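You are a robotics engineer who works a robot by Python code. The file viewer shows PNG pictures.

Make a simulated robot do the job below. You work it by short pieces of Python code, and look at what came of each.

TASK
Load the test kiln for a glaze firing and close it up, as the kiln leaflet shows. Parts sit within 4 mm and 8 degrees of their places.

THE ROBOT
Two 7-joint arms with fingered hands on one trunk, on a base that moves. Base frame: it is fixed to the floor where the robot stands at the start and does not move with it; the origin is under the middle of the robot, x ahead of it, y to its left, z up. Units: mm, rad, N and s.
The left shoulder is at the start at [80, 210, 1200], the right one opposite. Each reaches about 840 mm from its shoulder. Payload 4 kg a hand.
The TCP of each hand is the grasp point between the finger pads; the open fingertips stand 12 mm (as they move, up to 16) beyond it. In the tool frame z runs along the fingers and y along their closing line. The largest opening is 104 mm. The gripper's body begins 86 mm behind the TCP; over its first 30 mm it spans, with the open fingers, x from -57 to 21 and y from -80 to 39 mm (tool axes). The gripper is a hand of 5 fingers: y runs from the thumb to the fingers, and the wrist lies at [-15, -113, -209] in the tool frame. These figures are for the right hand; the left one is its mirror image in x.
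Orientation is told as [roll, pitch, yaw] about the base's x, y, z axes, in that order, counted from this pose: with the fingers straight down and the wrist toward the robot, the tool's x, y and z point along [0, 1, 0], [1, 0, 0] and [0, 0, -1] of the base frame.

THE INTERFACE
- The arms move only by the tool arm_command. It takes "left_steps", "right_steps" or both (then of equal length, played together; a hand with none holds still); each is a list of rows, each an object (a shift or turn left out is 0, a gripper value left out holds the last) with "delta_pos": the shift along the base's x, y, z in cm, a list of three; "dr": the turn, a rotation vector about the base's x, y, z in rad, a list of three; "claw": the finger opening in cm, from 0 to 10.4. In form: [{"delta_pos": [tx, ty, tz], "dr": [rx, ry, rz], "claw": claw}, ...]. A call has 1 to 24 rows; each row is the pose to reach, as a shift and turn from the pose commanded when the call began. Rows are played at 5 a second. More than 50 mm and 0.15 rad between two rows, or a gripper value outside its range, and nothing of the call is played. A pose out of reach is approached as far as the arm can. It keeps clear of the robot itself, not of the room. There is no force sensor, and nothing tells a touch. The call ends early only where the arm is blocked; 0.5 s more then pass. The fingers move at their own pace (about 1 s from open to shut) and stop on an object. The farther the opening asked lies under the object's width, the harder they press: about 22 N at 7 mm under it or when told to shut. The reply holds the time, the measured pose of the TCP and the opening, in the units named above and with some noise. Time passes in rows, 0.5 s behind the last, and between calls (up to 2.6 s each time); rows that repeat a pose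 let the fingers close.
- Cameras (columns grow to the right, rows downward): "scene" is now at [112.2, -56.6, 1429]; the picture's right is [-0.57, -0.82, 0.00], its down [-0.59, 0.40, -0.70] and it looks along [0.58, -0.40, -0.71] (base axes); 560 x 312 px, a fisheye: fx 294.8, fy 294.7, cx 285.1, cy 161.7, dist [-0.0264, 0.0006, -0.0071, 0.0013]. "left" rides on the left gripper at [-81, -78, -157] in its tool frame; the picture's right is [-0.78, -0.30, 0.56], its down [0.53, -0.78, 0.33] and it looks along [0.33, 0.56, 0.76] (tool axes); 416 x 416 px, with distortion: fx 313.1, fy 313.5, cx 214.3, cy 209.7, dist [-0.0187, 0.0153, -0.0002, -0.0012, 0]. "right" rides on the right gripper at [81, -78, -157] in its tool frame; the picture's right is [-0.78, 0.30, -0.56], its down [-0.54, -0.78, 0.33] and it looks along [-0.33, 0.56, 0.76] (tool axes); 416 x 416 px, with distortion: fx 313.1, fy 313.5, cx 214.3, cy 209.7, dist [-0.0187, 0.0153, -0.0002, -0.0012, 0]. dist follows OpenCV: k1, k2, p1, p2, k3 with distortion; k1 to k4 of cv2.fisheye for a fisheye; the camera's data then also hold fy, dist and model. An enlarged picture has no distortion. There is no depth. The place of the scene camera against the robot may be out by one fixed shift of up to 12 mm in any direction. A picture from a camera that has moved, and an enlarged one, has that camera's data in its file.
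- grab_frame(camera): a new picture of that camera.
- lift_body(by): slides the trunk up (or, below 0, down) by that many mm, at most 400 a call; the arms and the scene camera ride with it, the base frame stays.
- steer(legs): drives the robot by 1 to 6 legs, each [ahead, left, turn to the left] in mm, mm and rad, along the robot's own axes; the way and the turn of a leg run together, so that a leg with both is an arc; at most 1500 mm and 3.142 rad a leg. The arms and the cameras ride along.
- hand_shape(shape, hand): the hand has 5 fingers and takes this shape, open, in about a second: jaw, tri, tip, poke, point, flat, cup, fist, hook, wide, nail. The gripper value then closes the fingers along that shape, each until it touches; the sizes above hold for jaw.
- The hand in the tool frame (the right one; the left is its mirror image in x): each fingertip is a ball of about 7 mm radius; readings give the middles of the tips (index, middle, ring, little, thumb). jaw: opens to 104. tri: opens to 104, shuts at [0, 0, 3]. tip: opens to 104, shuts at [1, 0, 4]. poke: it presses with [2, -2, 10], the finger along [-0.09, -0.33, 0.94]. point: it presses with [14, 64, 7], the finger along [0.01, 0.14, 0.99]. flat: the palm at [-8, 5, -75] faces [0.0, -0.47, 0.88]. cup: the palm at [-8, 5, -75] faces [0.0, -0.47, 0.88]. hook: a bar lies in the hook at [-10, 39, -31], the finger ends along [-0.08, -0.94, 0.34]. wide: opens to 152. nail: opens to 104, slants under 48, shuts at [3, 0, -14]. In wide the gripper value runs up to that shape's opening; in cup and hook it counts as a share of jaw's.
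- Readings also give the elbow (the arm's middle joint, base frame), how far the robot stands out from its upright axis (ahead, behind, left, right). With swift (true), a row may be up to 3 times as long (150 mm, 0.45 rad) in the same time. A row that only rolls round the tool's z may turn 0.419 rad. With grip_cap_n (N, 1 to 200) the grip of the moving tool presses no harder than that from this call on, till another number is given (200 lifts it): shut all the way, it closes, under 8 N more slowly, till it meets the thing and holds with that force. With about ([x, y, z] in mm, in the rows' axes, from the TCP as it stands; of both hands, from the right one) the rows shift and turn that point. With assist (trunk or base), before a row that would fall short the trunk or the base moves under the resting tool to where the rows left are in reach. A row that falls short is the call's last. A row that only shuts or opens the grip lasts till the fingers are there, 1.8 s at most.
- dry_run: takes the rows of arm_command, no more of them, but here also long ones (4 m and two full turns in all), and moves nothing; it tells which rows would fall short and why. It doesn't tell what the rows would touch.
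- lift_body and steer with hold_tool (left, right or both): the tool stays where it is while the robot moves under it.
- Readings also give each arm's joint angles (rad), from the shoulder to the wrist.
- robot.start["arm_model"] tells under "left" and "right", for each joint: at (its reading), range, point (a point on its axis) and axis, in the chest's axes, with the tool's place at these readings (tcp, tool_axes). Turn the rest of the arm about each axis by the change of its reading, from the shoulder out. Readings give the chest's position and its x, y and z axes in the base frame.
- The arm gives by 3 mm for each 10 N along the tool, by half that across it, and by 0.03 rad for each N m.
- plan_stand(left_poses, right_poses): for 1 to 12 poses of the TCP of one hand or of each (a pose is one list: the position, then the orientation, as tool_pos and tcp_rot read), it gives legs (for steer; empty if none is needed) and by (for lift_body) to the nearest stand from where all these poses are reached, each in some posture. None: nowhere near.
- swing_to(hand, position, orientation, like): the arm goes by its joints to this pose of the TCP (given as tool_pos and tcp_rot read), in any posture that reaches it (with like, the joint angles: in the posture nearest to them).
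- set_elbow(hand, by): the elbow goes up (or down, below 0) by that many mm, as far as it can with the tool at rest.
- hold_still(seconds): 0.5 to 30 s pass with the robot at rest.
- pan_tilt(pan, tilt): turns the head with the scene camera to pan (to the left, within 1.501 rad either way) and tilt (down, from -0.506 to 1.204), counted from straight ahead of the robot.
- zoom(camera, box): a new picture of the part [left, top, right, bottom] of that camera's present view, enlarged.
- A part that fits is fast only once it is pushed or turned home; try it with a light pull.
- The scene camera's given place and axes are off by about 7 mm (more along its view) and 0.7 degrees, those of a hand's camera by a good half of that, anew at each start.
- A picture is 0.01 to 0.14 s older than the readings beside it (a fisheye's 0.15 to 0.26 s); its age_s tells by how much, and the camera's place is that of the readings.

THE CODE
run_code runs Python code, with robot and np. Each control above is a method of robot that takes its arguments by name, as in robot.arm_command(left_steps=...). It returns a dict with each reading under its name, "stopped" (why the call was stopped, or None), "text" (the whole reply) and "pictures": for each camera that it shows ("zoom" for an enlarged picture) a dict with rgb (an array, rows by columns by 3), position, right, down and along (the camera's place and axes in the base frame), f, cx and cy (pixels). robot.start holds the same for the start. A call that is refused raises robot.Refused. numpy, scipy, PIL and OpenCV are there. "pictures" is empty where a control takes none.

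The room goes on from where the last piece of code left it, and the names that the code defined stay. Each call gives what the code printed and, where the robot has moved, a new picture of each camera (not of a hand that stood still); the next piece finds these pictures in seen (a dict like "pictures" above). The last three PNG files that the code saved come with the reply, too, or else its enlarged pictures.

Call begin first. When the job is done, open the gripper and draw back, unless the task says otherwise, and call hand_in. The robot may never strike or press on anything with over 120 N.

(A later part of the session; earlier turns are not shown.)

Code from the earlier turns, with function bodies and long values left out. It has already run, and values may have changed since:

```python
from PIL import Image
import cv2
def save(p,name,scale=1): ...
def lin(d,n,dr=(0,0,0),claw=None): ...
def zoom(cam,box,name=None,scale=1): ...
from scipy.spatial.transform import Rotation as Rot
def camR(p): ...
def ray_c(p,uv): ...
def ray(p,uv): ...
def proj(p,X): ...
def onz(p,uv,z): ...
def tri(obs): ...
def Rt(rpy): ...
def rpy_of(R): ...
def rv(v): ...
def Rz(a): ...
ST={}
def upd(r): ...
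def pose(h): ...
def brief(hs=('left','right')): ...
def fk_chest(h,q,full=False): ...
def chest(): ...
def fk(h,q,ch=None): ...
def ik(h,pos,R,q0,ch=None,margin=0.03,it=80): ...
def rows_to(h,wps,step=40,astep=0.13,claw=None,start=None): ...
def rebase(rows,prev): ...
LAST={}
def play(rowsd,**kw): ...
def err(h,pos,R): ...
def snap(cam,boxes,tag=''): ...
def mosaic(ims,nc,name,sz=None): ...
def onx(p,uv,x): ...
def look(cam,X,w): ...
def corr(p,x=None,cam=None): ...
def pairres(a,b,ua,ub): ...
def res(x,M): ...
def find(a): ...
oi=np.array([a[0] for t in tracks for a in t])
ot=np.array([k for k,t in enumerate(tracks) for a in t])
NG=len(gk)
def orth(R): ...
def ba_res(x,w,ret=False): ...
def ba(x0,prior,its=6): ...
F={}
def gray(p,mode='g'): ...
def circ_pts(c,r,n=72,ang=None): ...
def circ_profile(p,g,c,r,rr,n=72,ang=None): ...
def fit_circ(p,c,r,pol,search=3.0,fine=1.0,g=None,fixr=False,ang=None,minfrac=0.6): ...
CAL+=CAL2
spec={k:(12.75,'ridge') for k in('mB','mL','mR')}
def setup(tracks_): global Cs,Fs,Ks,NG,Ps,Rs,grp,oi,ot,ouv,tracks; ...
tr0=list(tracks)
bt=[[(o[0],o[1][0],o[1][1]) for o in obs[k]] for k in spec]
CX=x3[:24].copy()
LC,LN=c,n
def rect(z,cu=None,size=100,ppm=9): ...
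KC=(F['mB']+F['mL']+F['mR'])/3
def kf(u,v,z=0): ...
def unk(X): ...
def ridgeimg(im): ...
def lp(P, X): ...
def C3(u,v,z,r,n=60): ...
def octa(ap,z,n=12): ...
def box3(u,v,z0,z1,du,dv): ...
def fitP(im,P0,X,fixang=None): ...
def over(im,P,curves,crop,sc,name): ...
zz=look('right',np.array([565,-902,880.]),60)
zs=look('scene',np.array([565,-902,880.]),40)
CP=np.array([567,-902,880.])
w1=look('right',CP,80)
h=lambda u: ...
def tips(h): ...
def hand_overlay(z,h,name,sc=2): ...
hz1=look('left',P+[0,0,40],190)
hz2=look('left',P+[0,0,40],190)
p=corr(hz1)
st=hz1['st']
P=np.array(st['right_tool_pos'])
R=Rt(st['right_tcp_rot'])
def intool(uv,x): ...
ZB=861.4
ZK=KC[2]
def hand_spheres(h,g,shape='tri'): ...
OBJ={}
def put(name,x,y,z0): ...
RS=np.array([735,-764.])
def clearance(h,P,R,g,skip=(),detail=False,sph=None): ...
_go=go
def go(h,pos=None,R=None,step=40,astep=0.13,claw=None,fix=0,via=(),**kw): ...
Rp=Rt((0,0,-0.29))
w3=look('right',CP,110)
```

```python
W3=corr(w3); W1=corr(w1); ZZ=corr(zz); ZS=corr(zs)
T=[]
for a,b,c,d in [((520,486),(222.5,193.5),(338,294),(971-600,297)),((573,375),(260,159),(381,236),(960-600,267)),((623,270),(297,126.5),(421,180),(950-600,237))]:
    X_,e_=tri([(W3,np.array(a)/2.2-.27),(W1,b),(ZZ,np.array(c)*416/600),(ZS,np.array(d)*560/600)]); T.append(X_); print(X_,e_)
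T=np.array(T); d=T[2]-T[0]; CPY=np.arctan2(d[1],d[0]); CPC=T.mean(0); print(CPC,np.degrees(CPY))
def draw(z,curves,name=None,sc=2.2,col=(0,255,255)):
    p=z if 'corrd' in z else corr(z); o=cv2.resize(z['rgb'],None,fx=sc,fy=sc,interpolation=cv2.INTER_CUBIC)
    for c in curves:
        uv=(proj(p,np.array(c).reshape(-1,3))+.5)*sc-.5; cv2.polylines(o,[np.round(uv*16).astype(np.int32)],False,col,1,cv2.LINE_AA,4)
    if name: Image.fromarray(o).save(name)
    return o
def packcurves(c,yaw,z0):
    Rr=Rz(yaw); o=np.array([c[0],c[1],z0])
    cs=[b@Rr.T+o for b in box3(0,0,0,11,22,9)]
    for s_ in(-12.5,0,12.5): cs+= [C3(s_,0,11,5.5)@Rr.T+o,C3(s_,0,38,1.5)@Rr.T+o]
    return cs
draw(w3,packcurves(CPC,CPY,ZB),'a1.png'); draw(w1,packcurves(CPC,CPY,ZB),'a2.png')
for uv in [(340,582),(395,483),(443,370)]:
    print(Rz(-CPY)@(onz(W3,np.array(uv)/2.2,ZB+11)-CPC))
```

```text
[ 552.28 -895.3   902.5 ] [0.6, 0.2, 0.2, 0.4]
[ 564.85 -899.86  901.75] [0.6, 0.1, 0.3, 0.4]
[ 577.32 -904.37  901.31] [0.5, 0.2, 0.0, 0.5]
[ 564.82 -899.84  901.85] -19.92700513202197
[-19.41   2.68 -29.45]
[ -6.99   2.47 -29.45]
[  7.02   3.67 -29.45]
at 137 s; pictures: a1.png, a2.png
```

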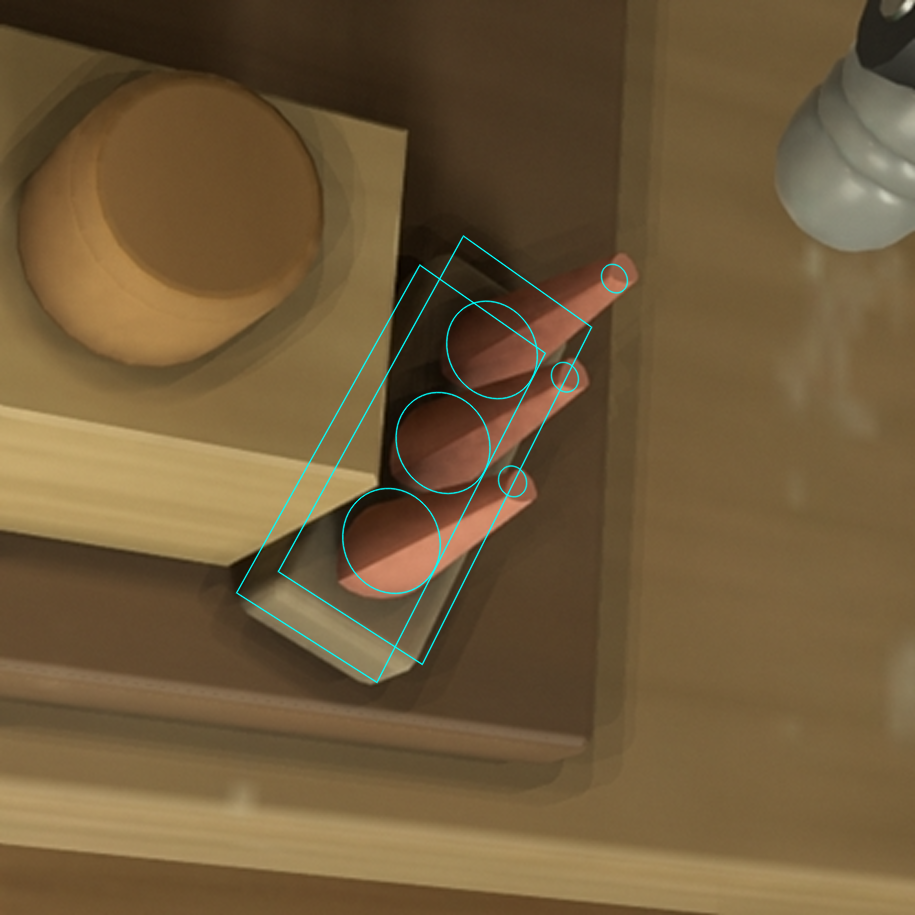

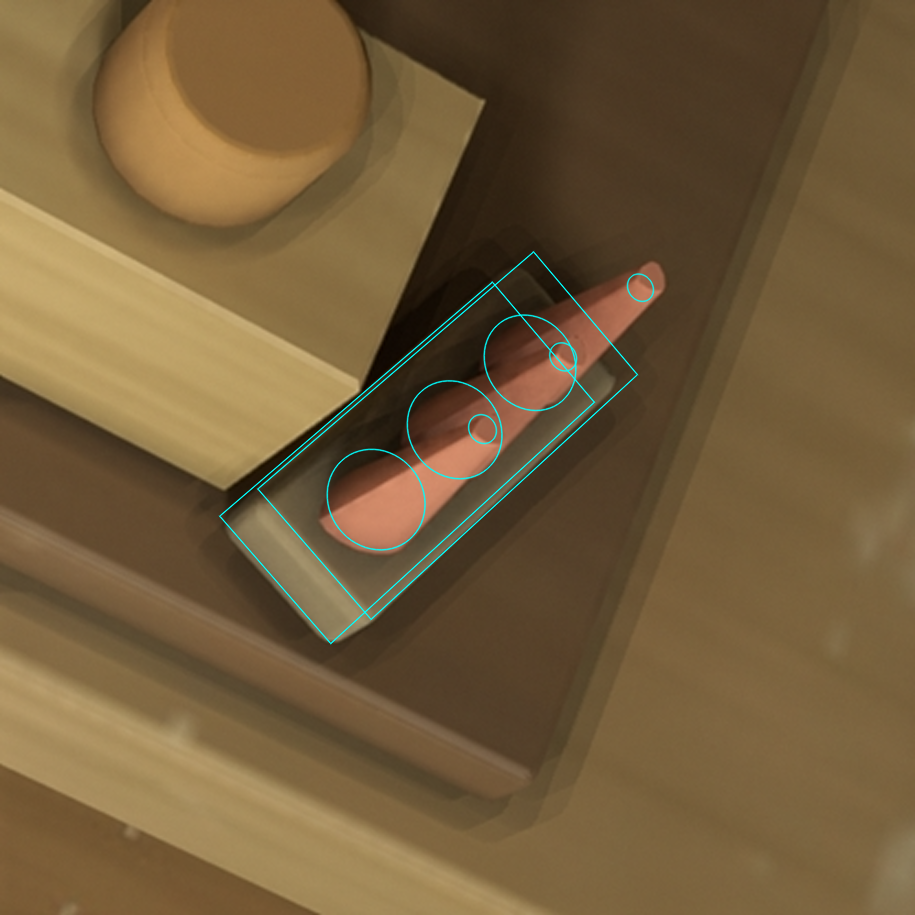

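```python
CPC=np.array([564.0,-899.6,ZB]); CPY=np.radians(-20); Rp=Rt((0,0,CPY))
go('right',(CPC[0],CPC[1],905),Rp,via=[((CPC[0],CPC[1],945),Rp)],step=20,fix=3,claw=58)
for i in range(5):
    r=upd(robot.hold_still(seconds=0.5)); print(r['right_tool_pos'],r['right_tcp_rot'],r['right_fingertips'][:2],r['right_fingertips'][4],r['right_finger_gap'])
for i in range(3):
    z=snap('right',[[120,150,300,330]])[0]; print(z['position'],z['along']*100)
draw(z,packcurves(CPC,CPY,ZB),'a1.png')
hand_overlay(z,'right','a2.png',2.2)
```

```text
[561.9, -899.3, 905.0] [0.001, 0.005, -0.357] [[8.7, 34.7, 4.0], [-8.7, 35.5, 4.0]] [-0.5, -37.5, 3.7] 57.2
[561.9, -899.3, 905.0] [0.001, 0.005, -0.357] [[8.7, 34.7, 4.0], [-8.7, 35.5, 4.0]] [-0.5, -37.5, 3.7] 57.2
[561.9, -899.3, 904.9] [0.001, 0.005, -0.357] [[8.7, 34.7, 4.0], [-8.7, 35.5, 4.0]] [-0.5, -37.5, 3.7] 57.2
[561.9, -899.3, 904.9] [0.001, 0.005, -0.357] [[8.7, 34.7, 4.0], [-8.7, 35.5, 4.0]] [-0.5, -37.5, 3.7] 57.2
[561.9, -899.3, 904.9] [0.001, 0.005, -0.357] [[8.7, 34.7, 4.0], [-8.7, 35.5, 4.0]] [-0.5, -37.5, 3.7] 57.2
[ 519.3 -796.6 1061.4] [ 40.12 -50.51 -76.42]
[ 519.3 -796.6 1061.4] [ 40.12 -50.51 -76.42]
[ 519.3 -796.6 1061.4] [ 40.12 -50.51 -76.42]
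at 143 s; pictures: scene, right, a1.png, a2.png
```

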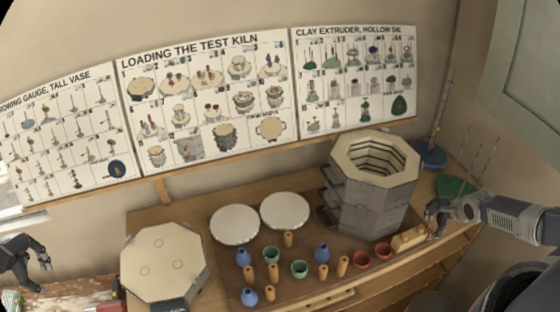

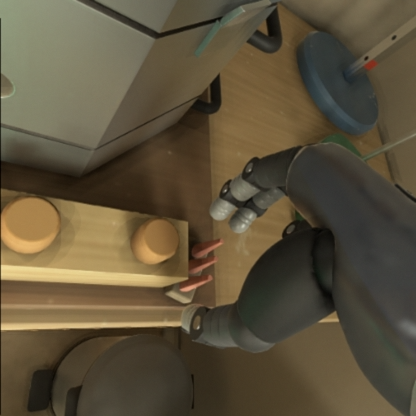

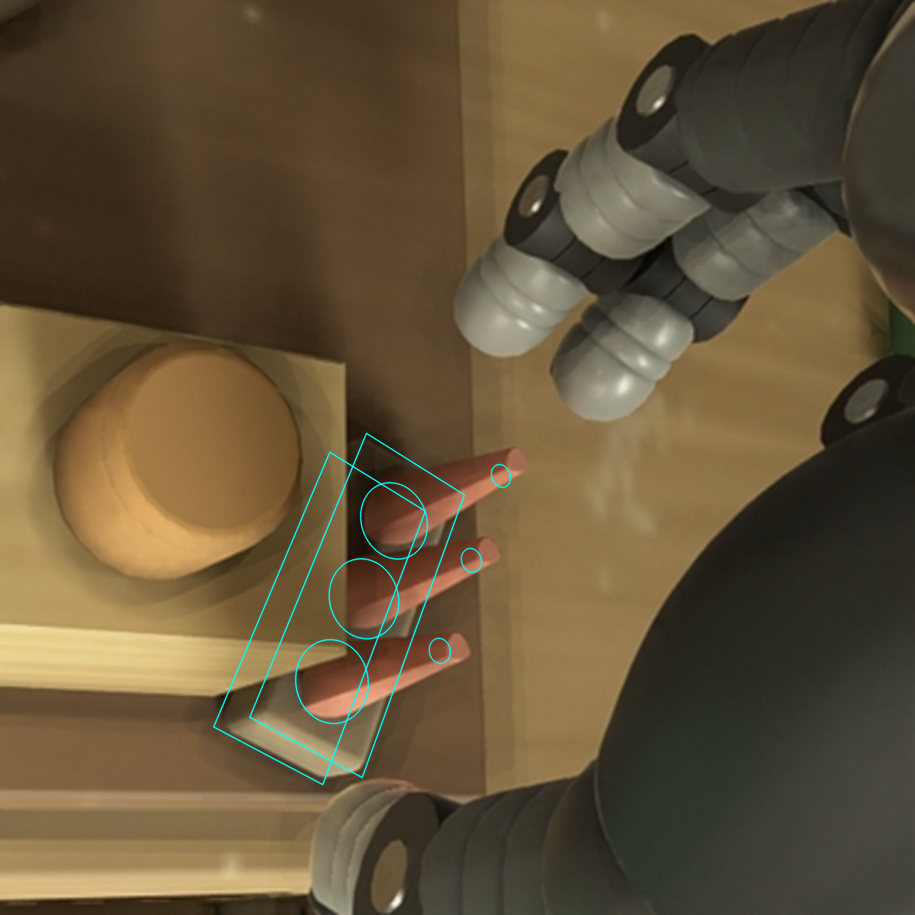

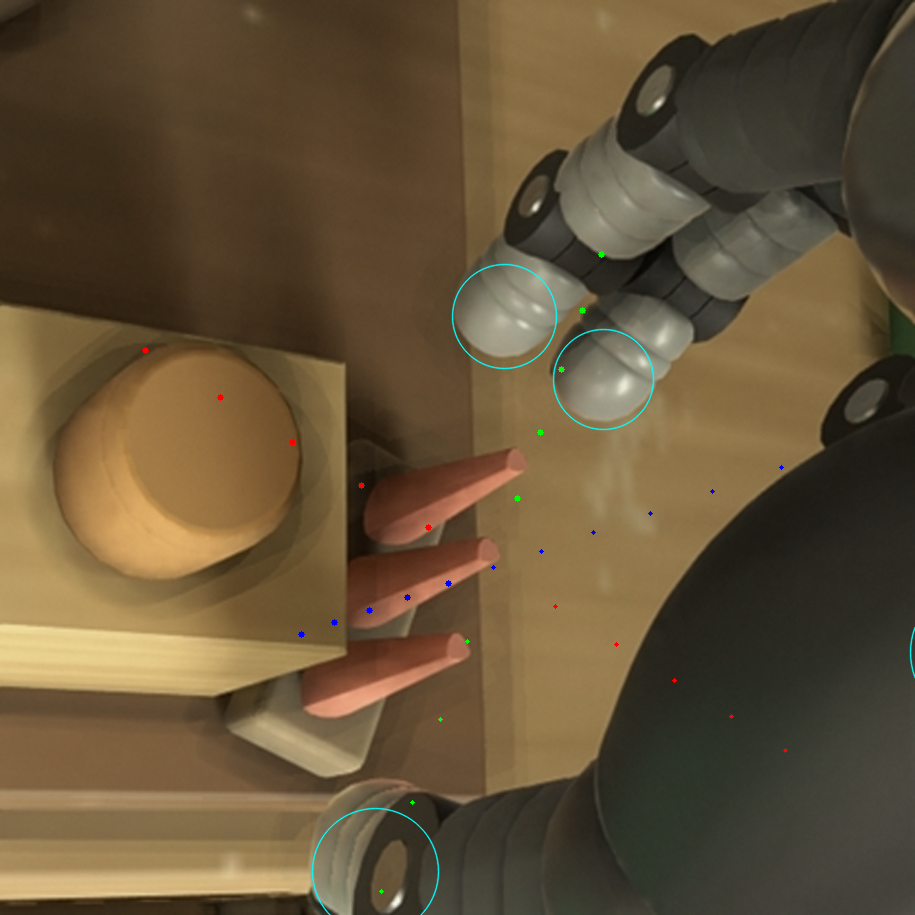

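```python
def vis():
    z=snap('right',[[120,150,300,330]])[0]; p=corr(z)
    return z
g0=vis(); G0=cv2.cvtColor(g0['rgb'],cv2.COLOR_RGB2GRAY); tp=G0[195:335,135:245]
def shift(z):
    G=cv2.cvtColor(z['rgb'],cv2.COLOR_RGB2GRAY); m=cv2.matchTemplate(G,tp,cv2.TM_CCOEFF_NORMED); y,x=np.unravel_index(m.argmax(),m.shape)
    x=x+0.5*(m[y,x-1]-m[y,x+1])/(m[y,x-1]-2*m[y,x]+m[y,x+1]); xi=int(round(x)); y=y+0.5*(m[y-1,xi]-m[y+1,xi])/(m[y-1,xi]-2*m[y,xi]+m[y+1,xi])
    return onz(corr(z),(x+55,y+70),885)
for d in [(0,0,0),(1,0,0),(1,0,0),(1,0,0),(0,0,0),(-1,0,0),(0,1,0),(0,-1,0),(0,0,3),(0,0,-3)]:
    r=play({'right':[{'delta_pos':list(np.array(d)/10)}]}); print(d,r['right_tool_pos'],r['right_tcp_rot'],r['chest position'],shift(vis()))
```

```text
(0, 0, 0) [561.9, -899.3, 904.9] [0.001, 0.005, -0.357] [112.8, -333.1, 1308.8] [ 563.84 -900.75  885.  ]
(1, 0, 0) [564.3, -899.9, 904.0] [0.001, 0.005, -0.357] [112.8, -333.1, 1308.8] [ 564.93 -900.1   885.  ]
(1, 0, 0) [566.2, -901.2, 905.0] [0.001, 0.005, -0.357] [112.8, -333.1, 1308.8] [ 565.71 -900.24  885.  ]
(1, 0, 0) [566.6, -899.4, 904.0] [0.001, 0.005, -0.355] [112.8, -333.1, 1308.8] [ 562.56 -900.65  885.  ]
(0, 0, 0) [566.6, -899.5, 903.9] [0.001, 0.005, -0.357] [112.9, -333.1, 1308.8] [ 562.52 -900.5   885.  ]
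(-1, 0, 0) [565.3, -900.3, 902.7] [0.001, 0.005, -0.357] [112.9, -333.1, 1308.8] [ 564.25 -901.8   885.  ]
(0, 1, 0) [565.2, -900.2, 902.7] [0.001, 0.005, -0.357] [112.8, -333.1, 1308.8] [ 564.21 -901.65  885.  ]
(0, -1, 0) [564.8, -899.5, 903.5] [0.001, 0.005, -0.357] [112.8, -333.1, 1308.8] [ 564.96 -901.36  885.  ]
(0, 0, 3) [566.7, -899.6, 906.5] [0.001, 0.005, -0.357] [112.8, -333.1, 1308.8] [ 563.19 -899.95  885.  ]
(0, 0, -3) [564.8, -900.0, 904.0] [0.003, 0.005, -0.357] [112.8, -333.2, 1308.8] [ 564.05 -901.05  885.  ]
at 148 s; pictures: scene, right, 314_zoom.png, 316_zoom.png, 318_zoom.png
```

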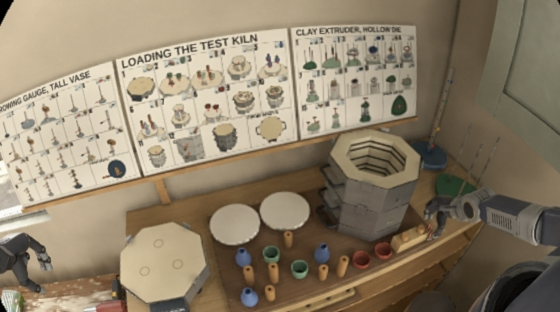

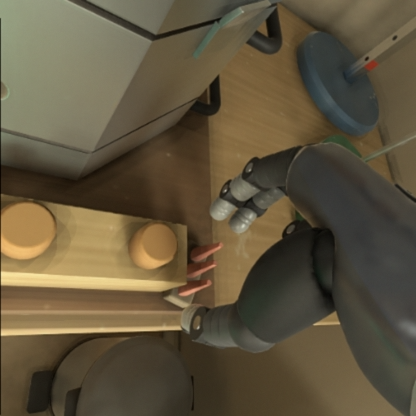

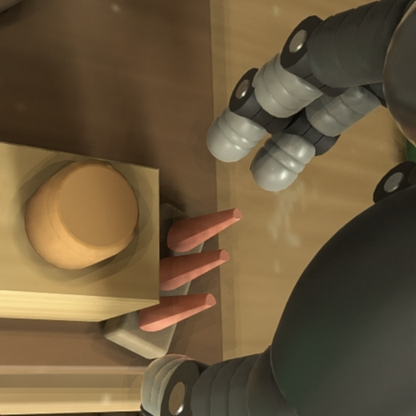

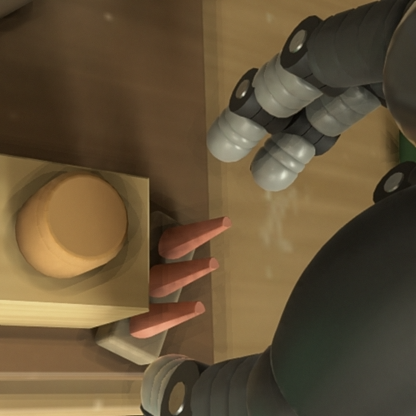

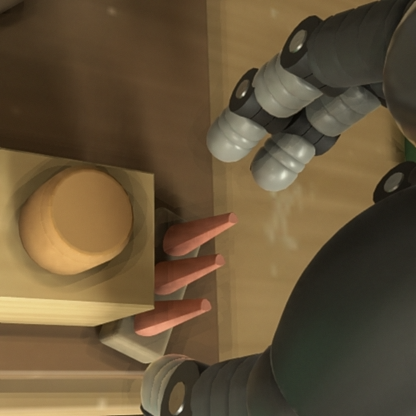

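```python
HE={}
for h in('left','right'):
    rows=[];rr=[];seen_=set()
    for z in CAL:
        if z['cam']!=h or z['st']['t'] in seen_: continue
        seen_.add(z['st']['t']); P=np.array(z['st'][h+'_tool_pos']); R=Rt(z['st'][h+'_tcp_rot'])
        rows.append(R.T@(z['position']-P)); rr.append(R.T@orth(camR(z)))
    rows=np.array(rows); Rm=Rot.from_matrix(np.array(rr)).mean().as_matrix()
    print(h,rows.mean(0),rows.std(0)); print(rows); print(np.array([Rot.from_matrix(Rm.T@a).as_rotvec()*1000 for a in rr]).std(0))
    HE[h]=(rows.mean(0),Rm)
print([z['position'] for z in CAL if z['cam']=='scene'][::5])
```

```text
left [ -80.48  -77.89 -156.29] [0.91 0.65 0.74]
[[ -80.84  -77.91 -155.83]
 [ -79.2   -77.04 -157.16]
 [ -79.66  -77.03 -157.35]
 [ -80.93  -78.03 -155.5 ]
 [ -81.06  -77.68 -155.47]
 [ -81.09  -78.64 -157.03]
 [ -81.79  -77.81 -156.3 ]
 [ -79.27  -79.02 -155.66]]
[1.19 1.25 1.21]
right [  81.26  -77.28 -156.46] [0.78 0.82 0.92]
[[  80.32  -77.13 -158.17]
 [  82.04  -78.32 -156.64]
 [  80.48  -76.19 -156.36]
 [  82.16  -76.63 -156.95]
 [  82.18  -76.39 -155.87]
 [  81.99  -77.32 -156.02]
 [  81.78  -78.68 -157.41]
 [  80.5   -76.47 -156.73]
 [  80.8   -77.77 -154.61]
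 [  80.37  -77.91 -155.84]]
[1.91 1.48 1.04]
[array([ 235.5, -351.5, 1542.6]), array([ 250.9, -322.1, 1573.3]), array([ 235. , -382.9, 1562.7]), array([ 223. , -324.9, 1525.2]), array([ 250.3, -366.1, 1595.6]), array([ 228.1, -354.5, 1533.6])]
at 148 s; pictures: none, as the robot has not moved
```

```python
HE={'right':(np.array([81,-77.7,-156.7]),HE['right'][1]),'left':(np.array([-81,-77.7,-156.7]),HE['left'][1])}
def Ravg(A,B,w=0.5): return rv(w*Rot.from_matrix(B@A.T).as_rotvec())@A
def setcam(z,P,R):
    z['position']=P; z['right'],z['down'],z['along']=R.T
for z in CAL:
    h=z['cam']
    if h=='scene' or z.get('avg'): continue
    P=np.array(z['st'][h+'_tool_pos']); R=Rt(z['st'][h+'_tcp_rot'])
    setcam(z,(z['position']+P+R@HE[h][0])/2,Ravg(orth(camR(z)),R@HE[h][1])); z['avg']=1
setup(bt*3+tr0[::3])
def ba2(x0,prior,its,sc):
    x=x0.copy(); w=np.ones(len(oi))
    for it in range(its):
        e,X=ba_res(x,w,True); en=np.linalg.norm(e,axis=1); w=1/np.sqrt(1+(en/sc[it])**4)+1e-4
        r=ba_res(x,w); J=np.array([(ba_res(x+0.01*np.eye(len(x))[k],w)-r)/0.01 for k in range(len(x))]).T
        Hh=J.T@J+np.diag(prior**2); x=x-np.linalg.solve(Hh,J.T@r+prior**2*x)
    e,X=ba_res(x,w,True); print('median px',np.median(np.linalg.norm(e,axis=1)))
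    return x,X,w,e,np.sqrt(np.diag(np.linalg.inv(Hh)))*0.25
s=0.25
pr3=np.r_[np.tile([s/6]*3+[s/4]*3+[1000],3),[s/7]*3,np.tile([s/0.9]*3+[s/0.5]*3,NG)]
x4,X,w,e,sd=ba2(np.r_[CX,np.zeros(NG*6)],pr3,6,[6,4,2,1,0.7,0.6]); print(x4[:21].reshape(3,7),x4[21:24]); print(sd[:21].reshape(3,7)); print(x4[24:].reshape(NG,6))
for n,k in enumerate(spec): print(k,X[n],X[n]-F[k],np.linalg.norm(e[ot==n],axis=1).max().round(1))
```

```text
median px 0.15444833115581524
[[ -5.37   6.36   2.93   0.65  -3.79   7.29  -0.  ]
 [ -6.32  -5.01  -3.77  -1.65   3.06  -3.57  -0.  ]
 [ 10.93 -17.76  -2.56  -3.13   6.12  -5.4    0.  ]] [ 0.8  -6.72 -5.53]
[[0.61 0.59 0.59 0.37 0.36 0.37 0.  ]
 [0.57 0.58 0.56 0.35 0.35 0.37 0.  ]
 [0.62 0.61 0.63 1.   0.81 0.83 0.  ]]
[[ 0.08  0.75  1.28  0.22 -0.31 -0.44]
 [-0.08  1.1   0.08 -0.32 -0.26  0.09]
 [-1.84  0.34 -0.61 -0.24  0.17 -0.04]
 [ 0.01  0.16 -0.64  0.18  0.36 -0.09]
 [ 0.15 -0.03  0.43 -0.08 -0.15  0.79]
 [ 0.78 -1.64 -0.48  0.71  0.48  0.28]
 [ 0.1   0.04 -0.33 -0.39  0.09  0.5 ]
 [-1.45 -0.51 -0.11 -0.6  -0.04 -0.67]
 [ 1.49  0.49 -0.17  0.39 -0.45 -0.49]
 [ 0.62 -0.81  0.48  0.09  0.16  0.02]
 [-0.23 -0.11  0.35 -0.16 -0.28 -0.55]
 [ 0.56 -0.62  0.11 -0.05  0.09  0.43]
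 [-0.72 -1.25  0.83 -0.07  0.73 -0.52]
 [ 0.31 -1.04 -0.81 -0.07 -0.67  0.81]
 [ 0.54  0.64 -0.57 -0.02 -0.42 -0.04]
 [-0.13  0.98  0.09  0.34 -0.26 -0.48]
 [ 0.16  0.09  0.07  0.06  0.42  0.27]
 [-0.6   1.45 -0.   -0.03  0.32  0.2 ]
 [-0.27 -0.21  0.06  0.1  -0.03 -0.04]
 [ 1.48 -0.33  0.12  0.2   0.69  0.04]
 [-1.06  0.37 -0.41 -0.16 -0.64 -0.29]
 [-0.05 -0.02 -0.14 -0.2  -0.23  0.08]
 [ 0.23 -0.34  0.41  0.21  0.06  0.25]
 [-0.1   0.12 -0.14 -0.19  0.24 -0.11]]
mB [ 724.54 -149.98  919.34] [ 1.4  -0.03  0.4 ] 0.3
mL [ 641.99 -109.07  919.43] [1.42 0.18 0.11] 0.2
mR [ 647.73 -200.89  919.4 ] [ 1.32  0.11 -0.03] 0.2
L1 [ 586.66 -372.52  932.43] [ 1.03 -0.08 -0.47] 0.3
L2 [ 578.93 -431.5   932.36] [ 1.18 -0.31 -0.81] 0.2
L3 [ 544.69 -598.26  932.64] [ 0.94 -0.67 -1.06] 0.4
S1 [ 533.52 -410.12  908.4 ] [ 1.07 -0.14 -0.84] 0.1
S2 [ 676.   -497.71  908.48] [ 1.48 -0.67 -0.66] 0.3
S3 [ 550.52 -549.64  908.42] [ 1.11 -0.56 -1.09] 0.4
v1 [ 534.37 -359.12  923.08] [ 1.01  0.04 -0.59] 0.2
v2 [ 648.46 -369.09  923.13] [ 1.4  -0.23 -0.5 ] 0.2
v3 [ 602.92 -567.87  923.13] [ 1.18 -0.73 -0.88] 0.2
c1 [ 639.67 -441.5   899.44] [ 1.52 -0.45 -0.84] 0.1
c2 [ 577.08 -497.54  899.19] [ 1.22 -0.48 -0.94] 0.2
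at 148 s; pictures: none, as the robot has not moved
```

```python
CX=x4[:24].copy()
for n,k in enumerate(spec): F[k]=X[n].copy()
KC=(F['mB']+F['mL']+F['mR'])/3; KY=np.mean([np.arctan2(*(F[k]-KC)[[1,0]])-a for k,a in(('mB',0),('mL',2*np.pi/3),('mR',-2*np.pi/3))]); ZK=KC[2]; ZB=860.5
print(KC,np.degrees(KY))
for k in spec:
    if k[0]!='m': put(k,F[k][0],F[k][1],ZB)
TR={}
def reading(h): return np.array(ST[h+'_tool_pos'],float),Rt(ST[h+'_tcp_rot'])
def treset(hs=('left','right')):
    for h in hs:
        P,R=reading(h); TR[h]=dict(P=P,R=R,v=0.4,rv=1.2,cam=False)
def tmeas(h,P,R):
    t=TR[h]; k=t['v']/(t['v']+0.4); t['P']=t['P']+k*(P-t['P']); t['v']*=1-k
    k=t['rv']/(t['rv']+1.2); t['R']=Ravg(t['R'],R,k); t['rv']*=1-k
def pose(h): return TR[h]['P'].copy(),TR[h]['R'].copy()
INN=[]
def play(rowsd,free=True,**kw):
    rowsd=dict(rowsd)
    while True:
        r=upd(robot.arm_command(**{h+'_steps':v[:24] for h,v in rowsd.items()},**kw)); LAST['r']=r
        if r['stopped']: print('STOPPED',r['stopped']); treset(); return r
        for h,v in rowsd.items():
            row=v[:24][-1]; d=10*np.array(row.get('delta_pos',[0,0,0.])); a=np.array(row.get('dr',[0,0,0.])); t=TR[h]
            t['P']=t['P']+d; t['R']=rv(a)@t['R']; m=np.linalg.norm(d)+200*np.linalg.norm(a)
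            if m>0.8:
                t['v']+=0.01+(0.003*m)**2; t['rv']+=0.05+(0.012*m)**2; t['cam']=False
                P,R=reading(h); inn=P-t['P']; INN.append((m,inn,Rot.from_matrix(R@t['R'].T).as_rotvec()*1000))
                if np.linalg.norm(inn)>3.5: print('note',h,'reading off by',inn,INN[-1][2])
                if free: tmeas(h,P,R)
        if len(next(iter(rowsd.values())))<=24: return r
        rowsd={h:rebase(v[24:],v[23]) for h,v in rowsd.items()}
def snap(cam,boxes,tag='',use=True):
    out=[]
    for b in boxes:
        r=robot.zoom(camera=cam,box=[int(x) for x in b]); z=dict(r['pictures']['zoom']); z['cam']=cam; z['box']=b; z['tag']=tag
        z['st']={k:v for k,v in ST.items() if k!='text'}
        if cam!='scene' and use:
            t=TR[cam]
            if not t['cam']:
                R=orth(camR(z))@HE[cam][1].T; tmeas(cam,z['position']-t['R']@HE[cam][0],R); t['cam']=True
            setcam(z,t['P']+t['R']@HE[cam][0],t['R']@HE[cam][1]); z['tool']=pose(cam)
        out.append(z)
    return out
def look(cam,X,w,**kw):
    p=corr(robot.grab_frame(camera=cam)['pictures'][cam],cam=cam); u,v=proj(p,X); H,W=p['rgb'].shape[:2]
    u=np.clip(u,w/2,W-w/2); v=np.clip(v,w/2,H-w/2)
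    return snap(cam,[[round(u-w/2),round(v-w/2),round(u-w/2)+w,round(v-w/2)+w]],**kw)[0]
def _go(h,pos,R,step,astep,claw,fix,via,**kw):
    r=play({h:rows_to(h,list(via)+[(pos,R)],step,astep,claw)},**kw)
    if r['stopped']: raise RuntimeError('stopped')
    for i in range(fix):
        e,a=err(h,pos,R)
        if np.linalg.norm(e)<0.3 and np.linalg.norm(a)<0.003: break
        if np.linalg.norm(e)>8: print('big error',e,a); raise RuntimeError('err')
        r=play({h:rows_to(h,[(pos,R)])},**kw)
    return r
treset()
for dz in (4,0,4,0):
    go('right',(CPC[0]+1,CPC[1],905+dz),Rp); z=vis(); print(pose('right')[0],INN[-1][1],shift(z))
T=[]
W3=corr(w3); W1=corr(w1); ZZ=corr(zz); ZS=corr(zs)
for a,b,c,d in [((520,486),(222.5,193.5),(338,294),(971-600,297)),((573,375),(260,159),(381,236),(960-600,267)),((623,270),(297,126.5),(421,180),(950-600,237))]:
    X_,e_=tri([(W3,np.array(a)/2.2-.27),(W1,b),(ZZ,np.array(c)*416/600),(ZS,np.array(d)*560/600)]); T.append(X_); print(X_,e_)
CPC=np.array([565.2,-900.6,ZB])
draw(z,packcurves(CPC,CPY,ZB),'a1.png')
```

```text
[ 671.42 -153.31  919.39] 3.5855535929281674
[ 566.29 -900.64  909.03] [ 2.1 -1.8 -0.2] [ 563.67 -901.34  885.  ]
[ 564.8  -898.98  905.42] [-0.1  1.5  0.9] [ 563.93 -901.62  885.  ]
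[ 564.97 -899.31  909.06] [0.2 0.3 0.6] [ 563.98 -901.65  885.  ]
[ 564.99 -899.78  904.73] [ 0.2 -0.1 -1.3] [ 563.63 -901.38  885.  ]
[ 552.63 -895.83  903.03] [1.1, 0.1, 0.9, 0.4]
[ 565.22 -900.45  902.25] [1.1, 0.1, 0.9, 0.4]
[ 577.72 -905.01  901.77] [1.0, 0.1, 0.7, 0.6]
at 150 s; pictures: scene, a1.png
```

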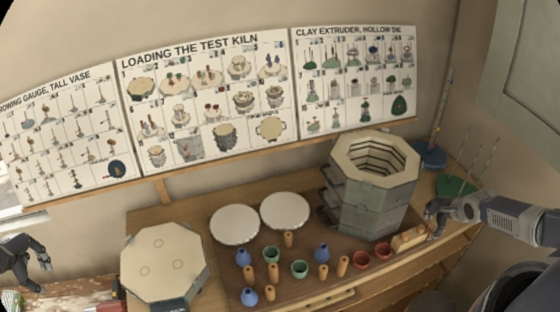

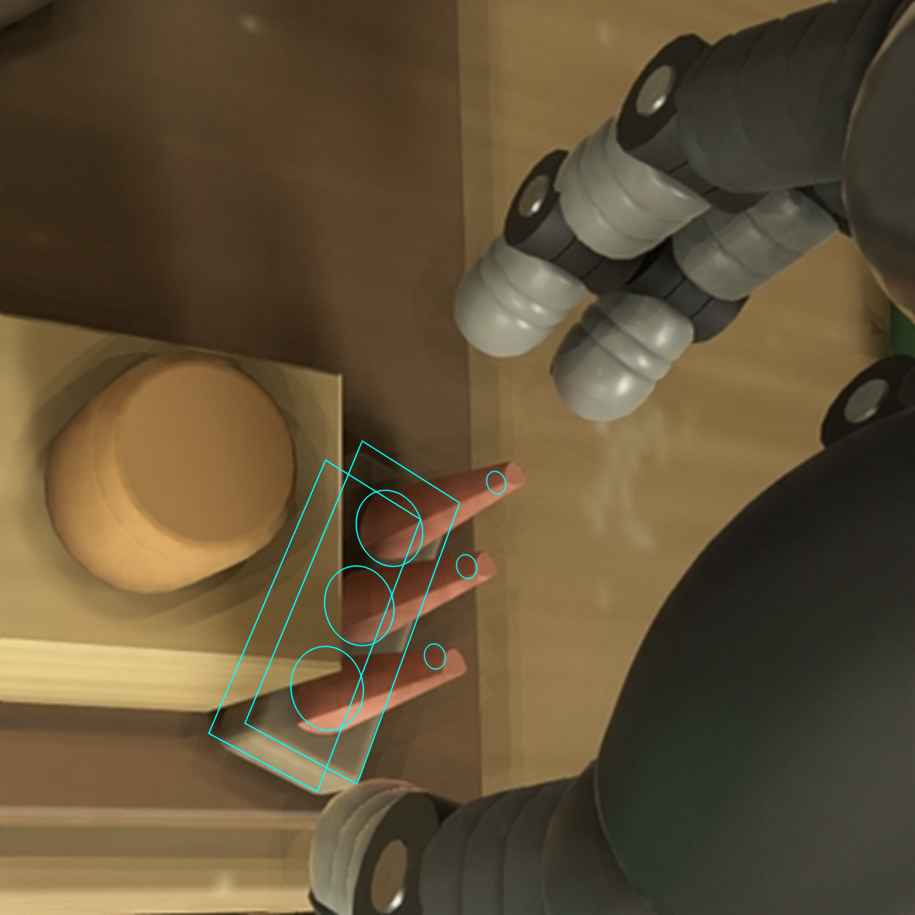

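```python
p=corr(z); T=onz(p,np.array([(453,663),(485,564),(514,473)])/2.2-.27,902.2); print(T)
CPC=np.r_[T.mean(0)[:2]*0.7+0.3*np.array([565.2,-900.4]),ZB]; print(CPC)
G=CPC+Rp@np.array([0,0.7,0])+[0,0,12.2]
go('right',G+[0,0,15],Rp,step=10,fix=1)
go('right',G,Rp,step=6,fix=1); brief(['right'])
z=vis(); hand_overlay(z,'right','a1.png',2.2)
```

```text
[[ 552.09 -896.66  902.2 ]
 [ 564.76 -900.97  902.2 ]
 [ 577.3  -905.18  902.2 ]]
[ 564.86 -900.77  860.5 ]
note right reading off by [3.08 0.61 1.6 ] [-2.3  -3.42  3.06]
right [568.1, -900.2, 874.3] [-0.001, 0.0, -0.345] gap 57.4 q [1.431, 1.382, -2.187, 1.155, 1.422, -0.295, 0.295] elb [212.5, -836.7, 1261.4]
t 152.4 base [109.2, -332.3, -0.002] chest [112.6, -332.7, 1308.9] stopped None
at 152 s; pictures: scene, right, a1.png
```

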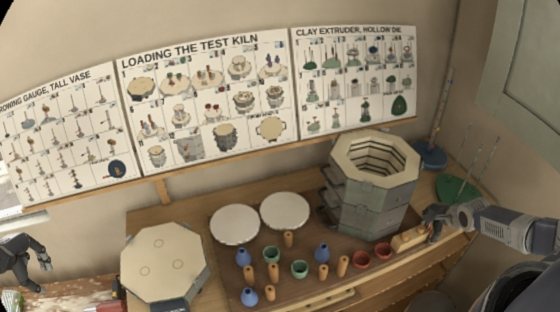

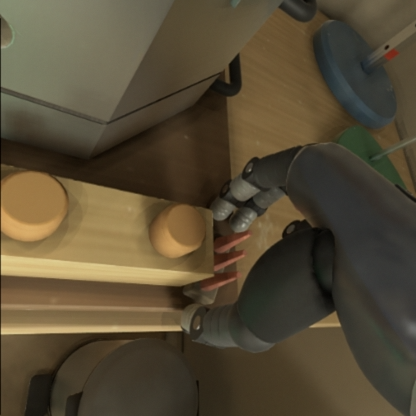

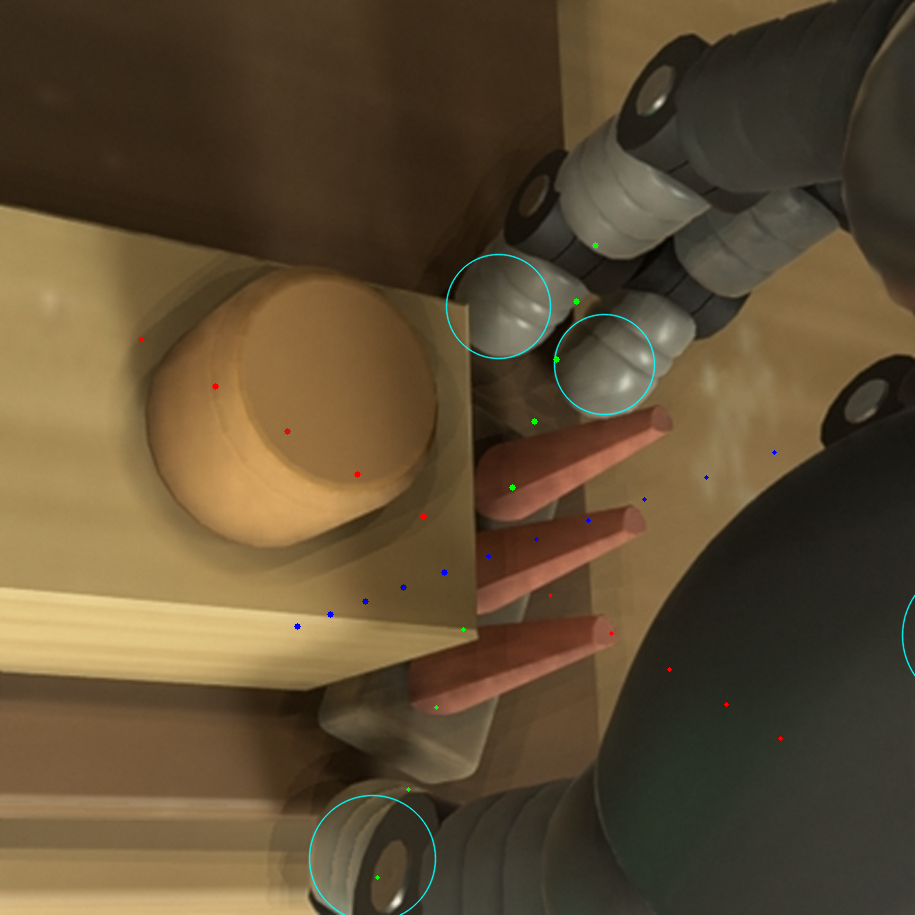

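```python
p=corr(z); T=onz(p,np.array([(602,632),(633,522),(660,418)])/2.2-.27,902.2); P,R=pose('right'); print(T,(T-P)@R)
def grip(h,mm,cap=None,n=1):
    kw={} if cap is None else {'grip_cap_n':cap}
    r=play({h:[{'claw':mm/10}]*n},**kw); return r
r=grip('right',0,6,n=2); print(r['right_finger_gap'],r['right_fingertips'],r['t'])
r=upd(robot.hold_still(seconds=1)); print(r['right_finger_gap'],r['right_fingertips'])
z1=vis()
go('right',pose('right')[0]+[0,0,15],None,step=5); print(ST['right_finger_gap'],ST['right_fingertips'])
z2=vis(); mosaic([z1,z2],2,'a1.png',700)
```

```text
[[ 550.87 -895.42  902.2 ]
 [ 563.21 -899.79  902.2 ]
 [ 575.85 -903.95  902.2 ]] [[  0.08 -15.84 -29.35]
 [  0.2   -2.75 -29.35]
 [  0.6   10.55 -29.34]]
41.7 [[8.9, 27.2, 3.4], [-9.5, 27.0, 2.6], [-25.0, -7.2, -57.9], [-35.0, -8.0, -63.6], [-0.9, -28.0, 3.2]] 153.9
40.1 [[8.4, 25.4, 3.3], [-8.5, 26.6, 3.4], [-25.2, -6.9, -63.8], [-36.5, -6.4, -69.7], [0.0, -28.7, 3.7]]
39.9 [[8.4, 25.4, 3.3], [-8.5, 26.6, 3.4], [-25.2, -4.8, -64.2], [-37.2, -5.1, -71.3], [0.0, -28.7, 3.7]]
at 156 s; pictures: scene, right, a1.png
```

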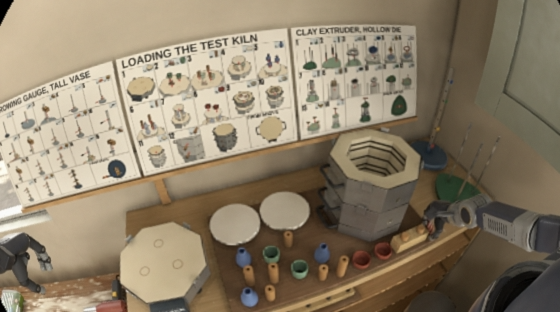

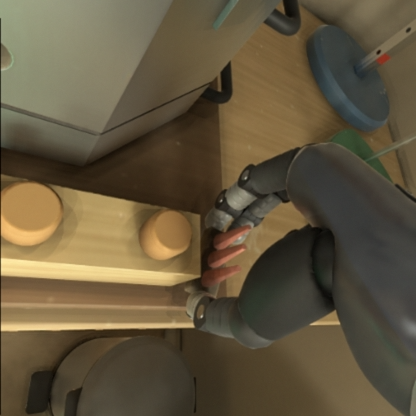

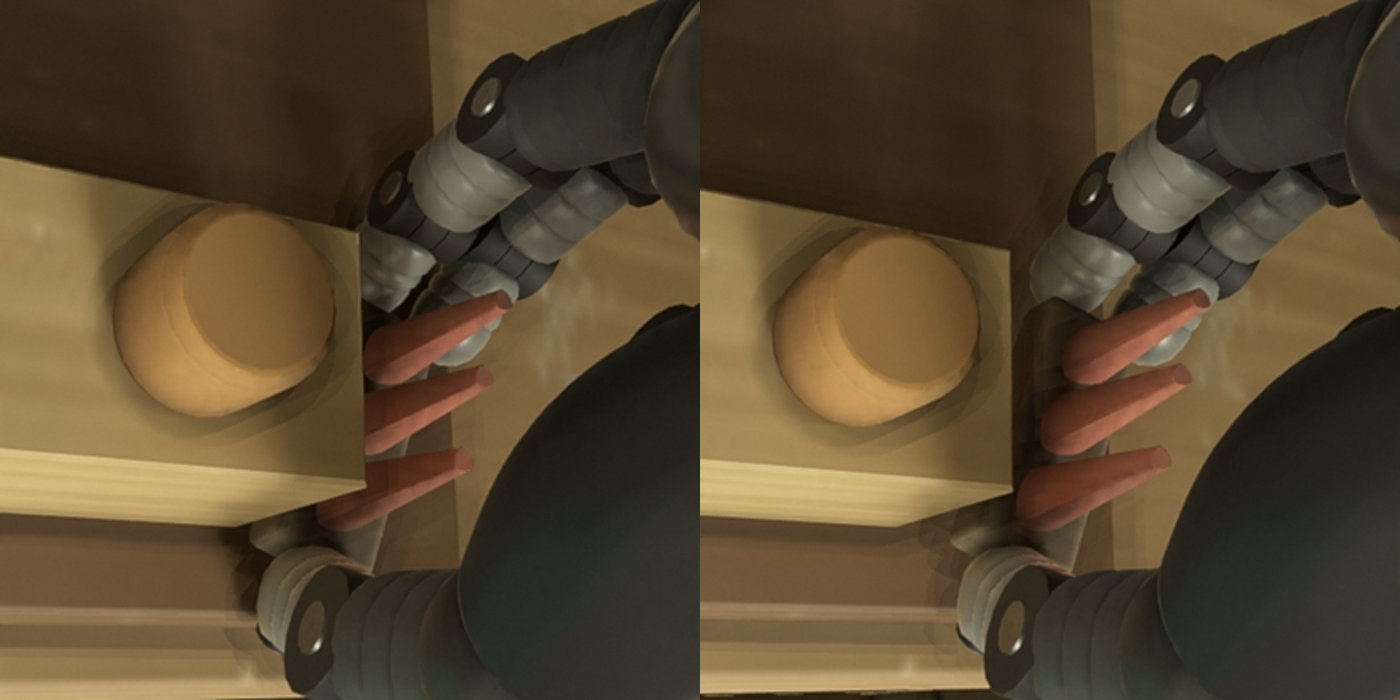

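```python
Rk=Rt((0,0,KY+np.pi/2)); TGT=kf(0,-51.7)
go('right',(560,-898,950),None,step=15)
wp=[((480,-850,1000),Rp),((470,-600,1040),Rt((0,0,0.3))),((560,-350,1040),Rt((0,0,1.1))),(TGT+[0,0,90],Rk)]
print(robot.dry_run(right_steps=rows_to('right',wp+[(TGT+[0,0,12],Rk)],step=100,astep=0.3))['text'])
go('right',wp[-1][0],Rk,via=wp[:-1],step=35,astep=0.1,fix=1); brief(); print(INN[-3:])
upd(robot.pan_tilt(pan=0.2,tilt=0.95))
```

```text
every row is in reach
right fingertips at the last pose, as now bent (base frame): [[609.0, -131.0, 927.0], [627.0, -130.0, 928.0], [644.0, -160.0, 996.0], [656.0, -159.0, 1002.0], [621.0, -185.0, 928.0]]
note right reading off by [-2.21  1.84 -2.02] [-6.82 -2.43  7.18]
left [497.6, 24.1, 1150.3] [-0.004, -0.003, -0.003] gap 35.9 q [1.684, 1.325, -1.196, 2.14, 1.314, -1.408, 0.368] elb [141.2, 161.2, 1229.0]
right [620.7, -157.0, 1009.0] [0.0, -0.001, 1.634] gap 39.9 q [-0.12, 1.4, -1.611, 0.838, 1.943, -0.948, -0.853] elb [487.2, -525.8, 1258.3]
t 165.0 base [109.2, -332.3, -0.002] chest [113.7, -330.0, 1310.5] stopped None
[(np.float64(1042.408995248631), array([ 0.72,  0.53, -0.49]), array([ 5.96, -0.7 , -3.58])), (np.float64(103.8225774547455), array([-2.21,  1.84, -2.02]), array([-6.82, -2.43,  7.18])), (np.float64(2.722200606731488), array([ 0.88, -0.45, -0.39]), array([1.  , 0.06, 0.62]))]
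at 166 s; pictures: scene, right
```

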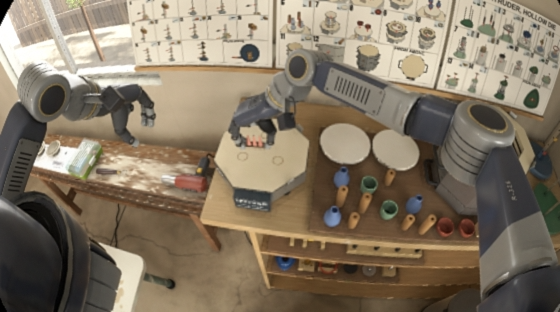

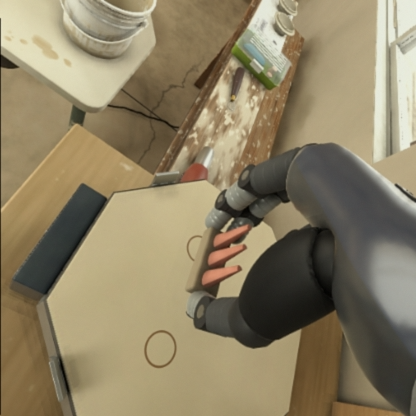

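```python
off=Rk@np.array([0,-1.5,0])
go('right',TGT-off+[0,0,12.2+8],Rk,step=15,fix=2)
def anchor(z,keys=('mB','mL','mR'),verbose=True):
    p=corr(z); g=gray(p); ds=[]
    for k in keys:
        f=fit_circ(p,F[k],12.75,'ridge',search=3.0,g=g,minfrac=0.5,fixr=True)
        if f is not None and f[3]>0.45 and f[4]>0.1: ds.append(F[k]-f[0])
    if ds: p['position']=p['position']+np.mean(ds,0)
    if verbose: print(z['cam'],'anchor',np.array(ds)[:,:2].round(2).tolist() if ds else None)
    p['corrd']=1; return p
a=anchor(look('right',TGT+[15,0,10],210)); b=anchor(look('scene',TGT+[15,0,10],64))
def packcurves(c,yaw,z0):
    Rr=Rz(yaw); o=np.array([c[0],c[1],z0])
    cs=[b@Rr.T+o for b in box3(0,0,0,10.5,21.5,8.7)]
    for s_ in(-13.2,0,13.2): cs+= [C3(s_,0,41.7,1.5)@Rr.T+o]
    return cs
draw(a,packcurves(TGT,KY+np.pi/2,ZK+8),'a1.png'); draw(b,packcurves(TGT,KY+np.pi/2,ZK+8),'a2.png',sc=1.7)
```

```text
right anchor [[-0.26, 0.03], [-0.2, -0.19], [-0.08, -0.01]]
scene anchor [[0.64, 0.49]]
at 168 s; pictures: scene, right, a1.png, a2.png
```

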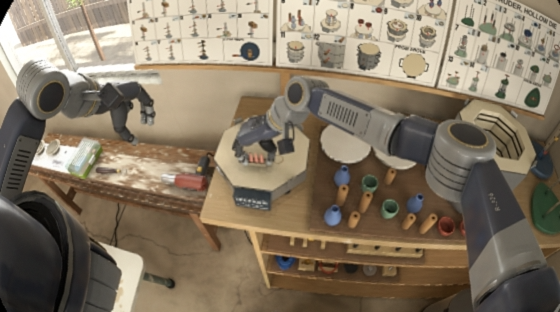

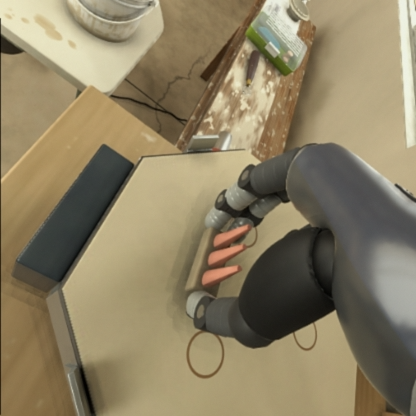

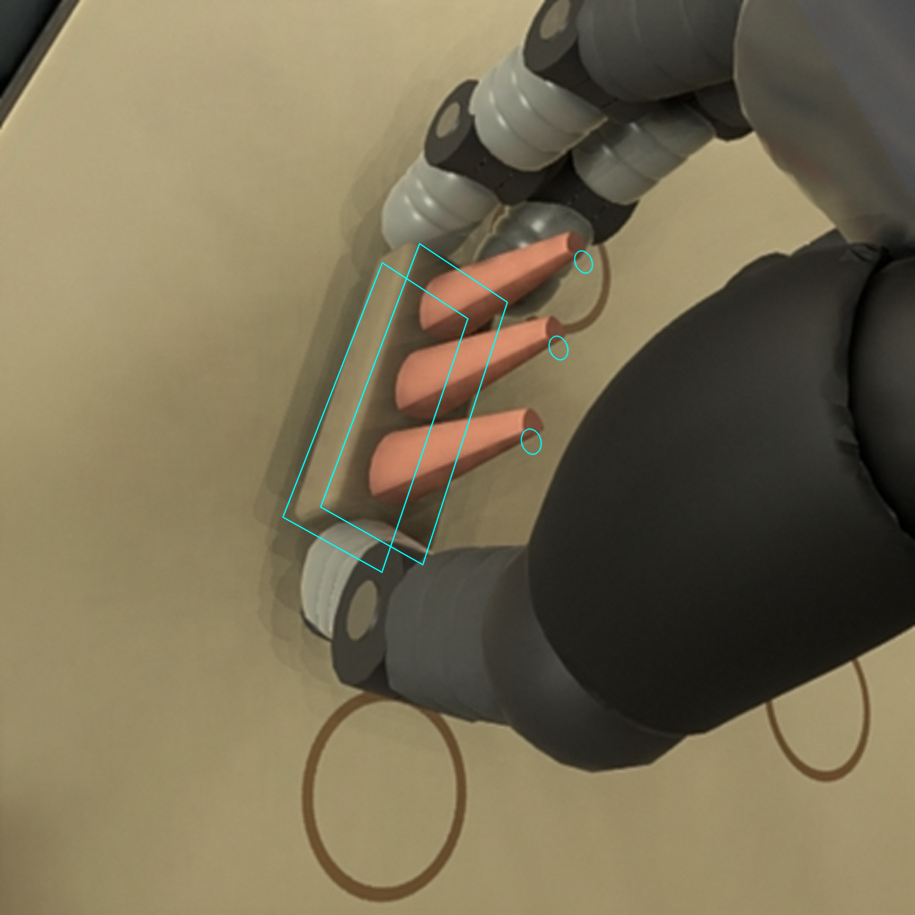

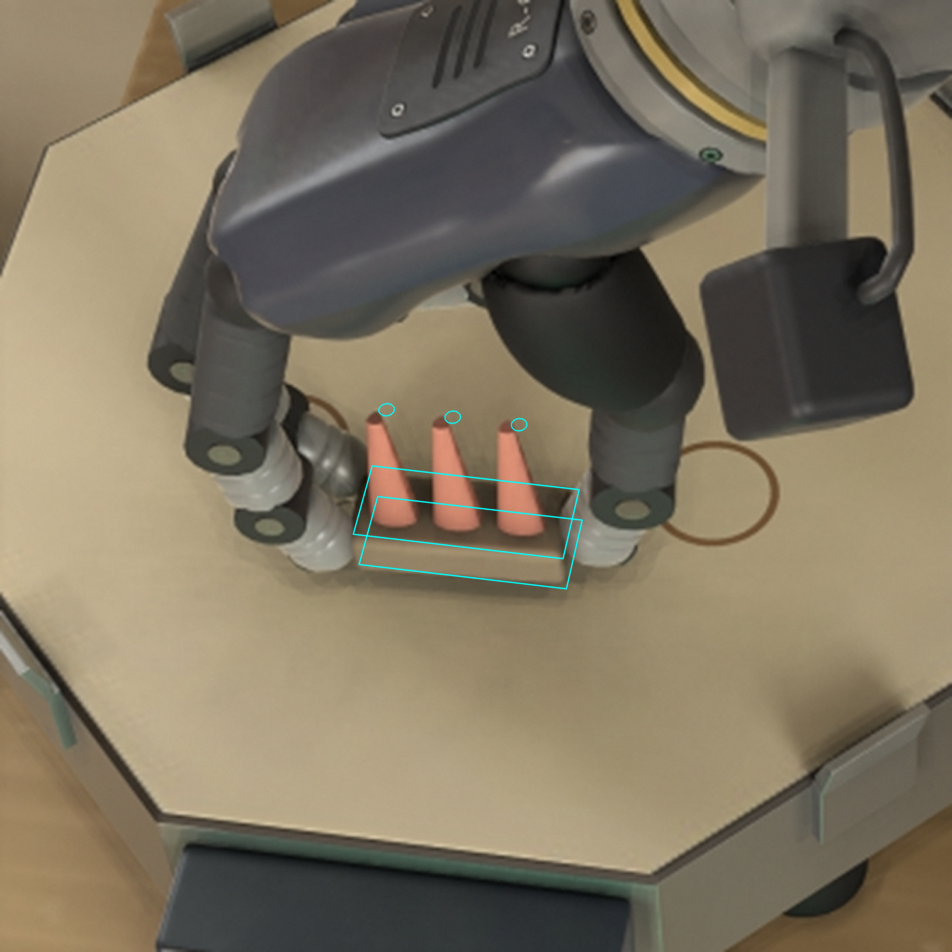

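```python
P,R=pose('right'); R2=Rz(0.015)@R; P2_=P+[0.2,-1.2,0]
go('right',P2_+[0,0,-5],R2,step=3)
go('right',P2_+[0,0,-8.2],R2,step=1.5,free=False); print(INN[-1])
z1=look('right',TGT+[15,0,10],210)
r=grip('right',52,6,n=2); print(r['right_finger_gap'])
go('right',pose('right')[0]+[0,0,70],None,step=12)
a=anchor(look('right',TGT+[15,0,10],160)); b=anchor(look('scene',TGT+[15,0,10],64))
o1=draw(a,packcurves(TGT,KY+np.pi/2,ZK),sc=1.7); o2=draw(b,packcurves(TGT,KY+np.pi/2,ZK),sc=1.27); mosaic([o1,o2],2,'a1.png')
```

```text
(np.float64(3.3595925121240913), array([ 0.06, -2.07,  1.03]), array([-1.34,  3.15, -6.33]))
51.2
right anchor [[0.16, 0.11], [0.06, 0.25]]
scene anchor [[0.76, 0.44], [0.78, 0.38]]
at 173 s; pictures: scene, right, a1.png
```

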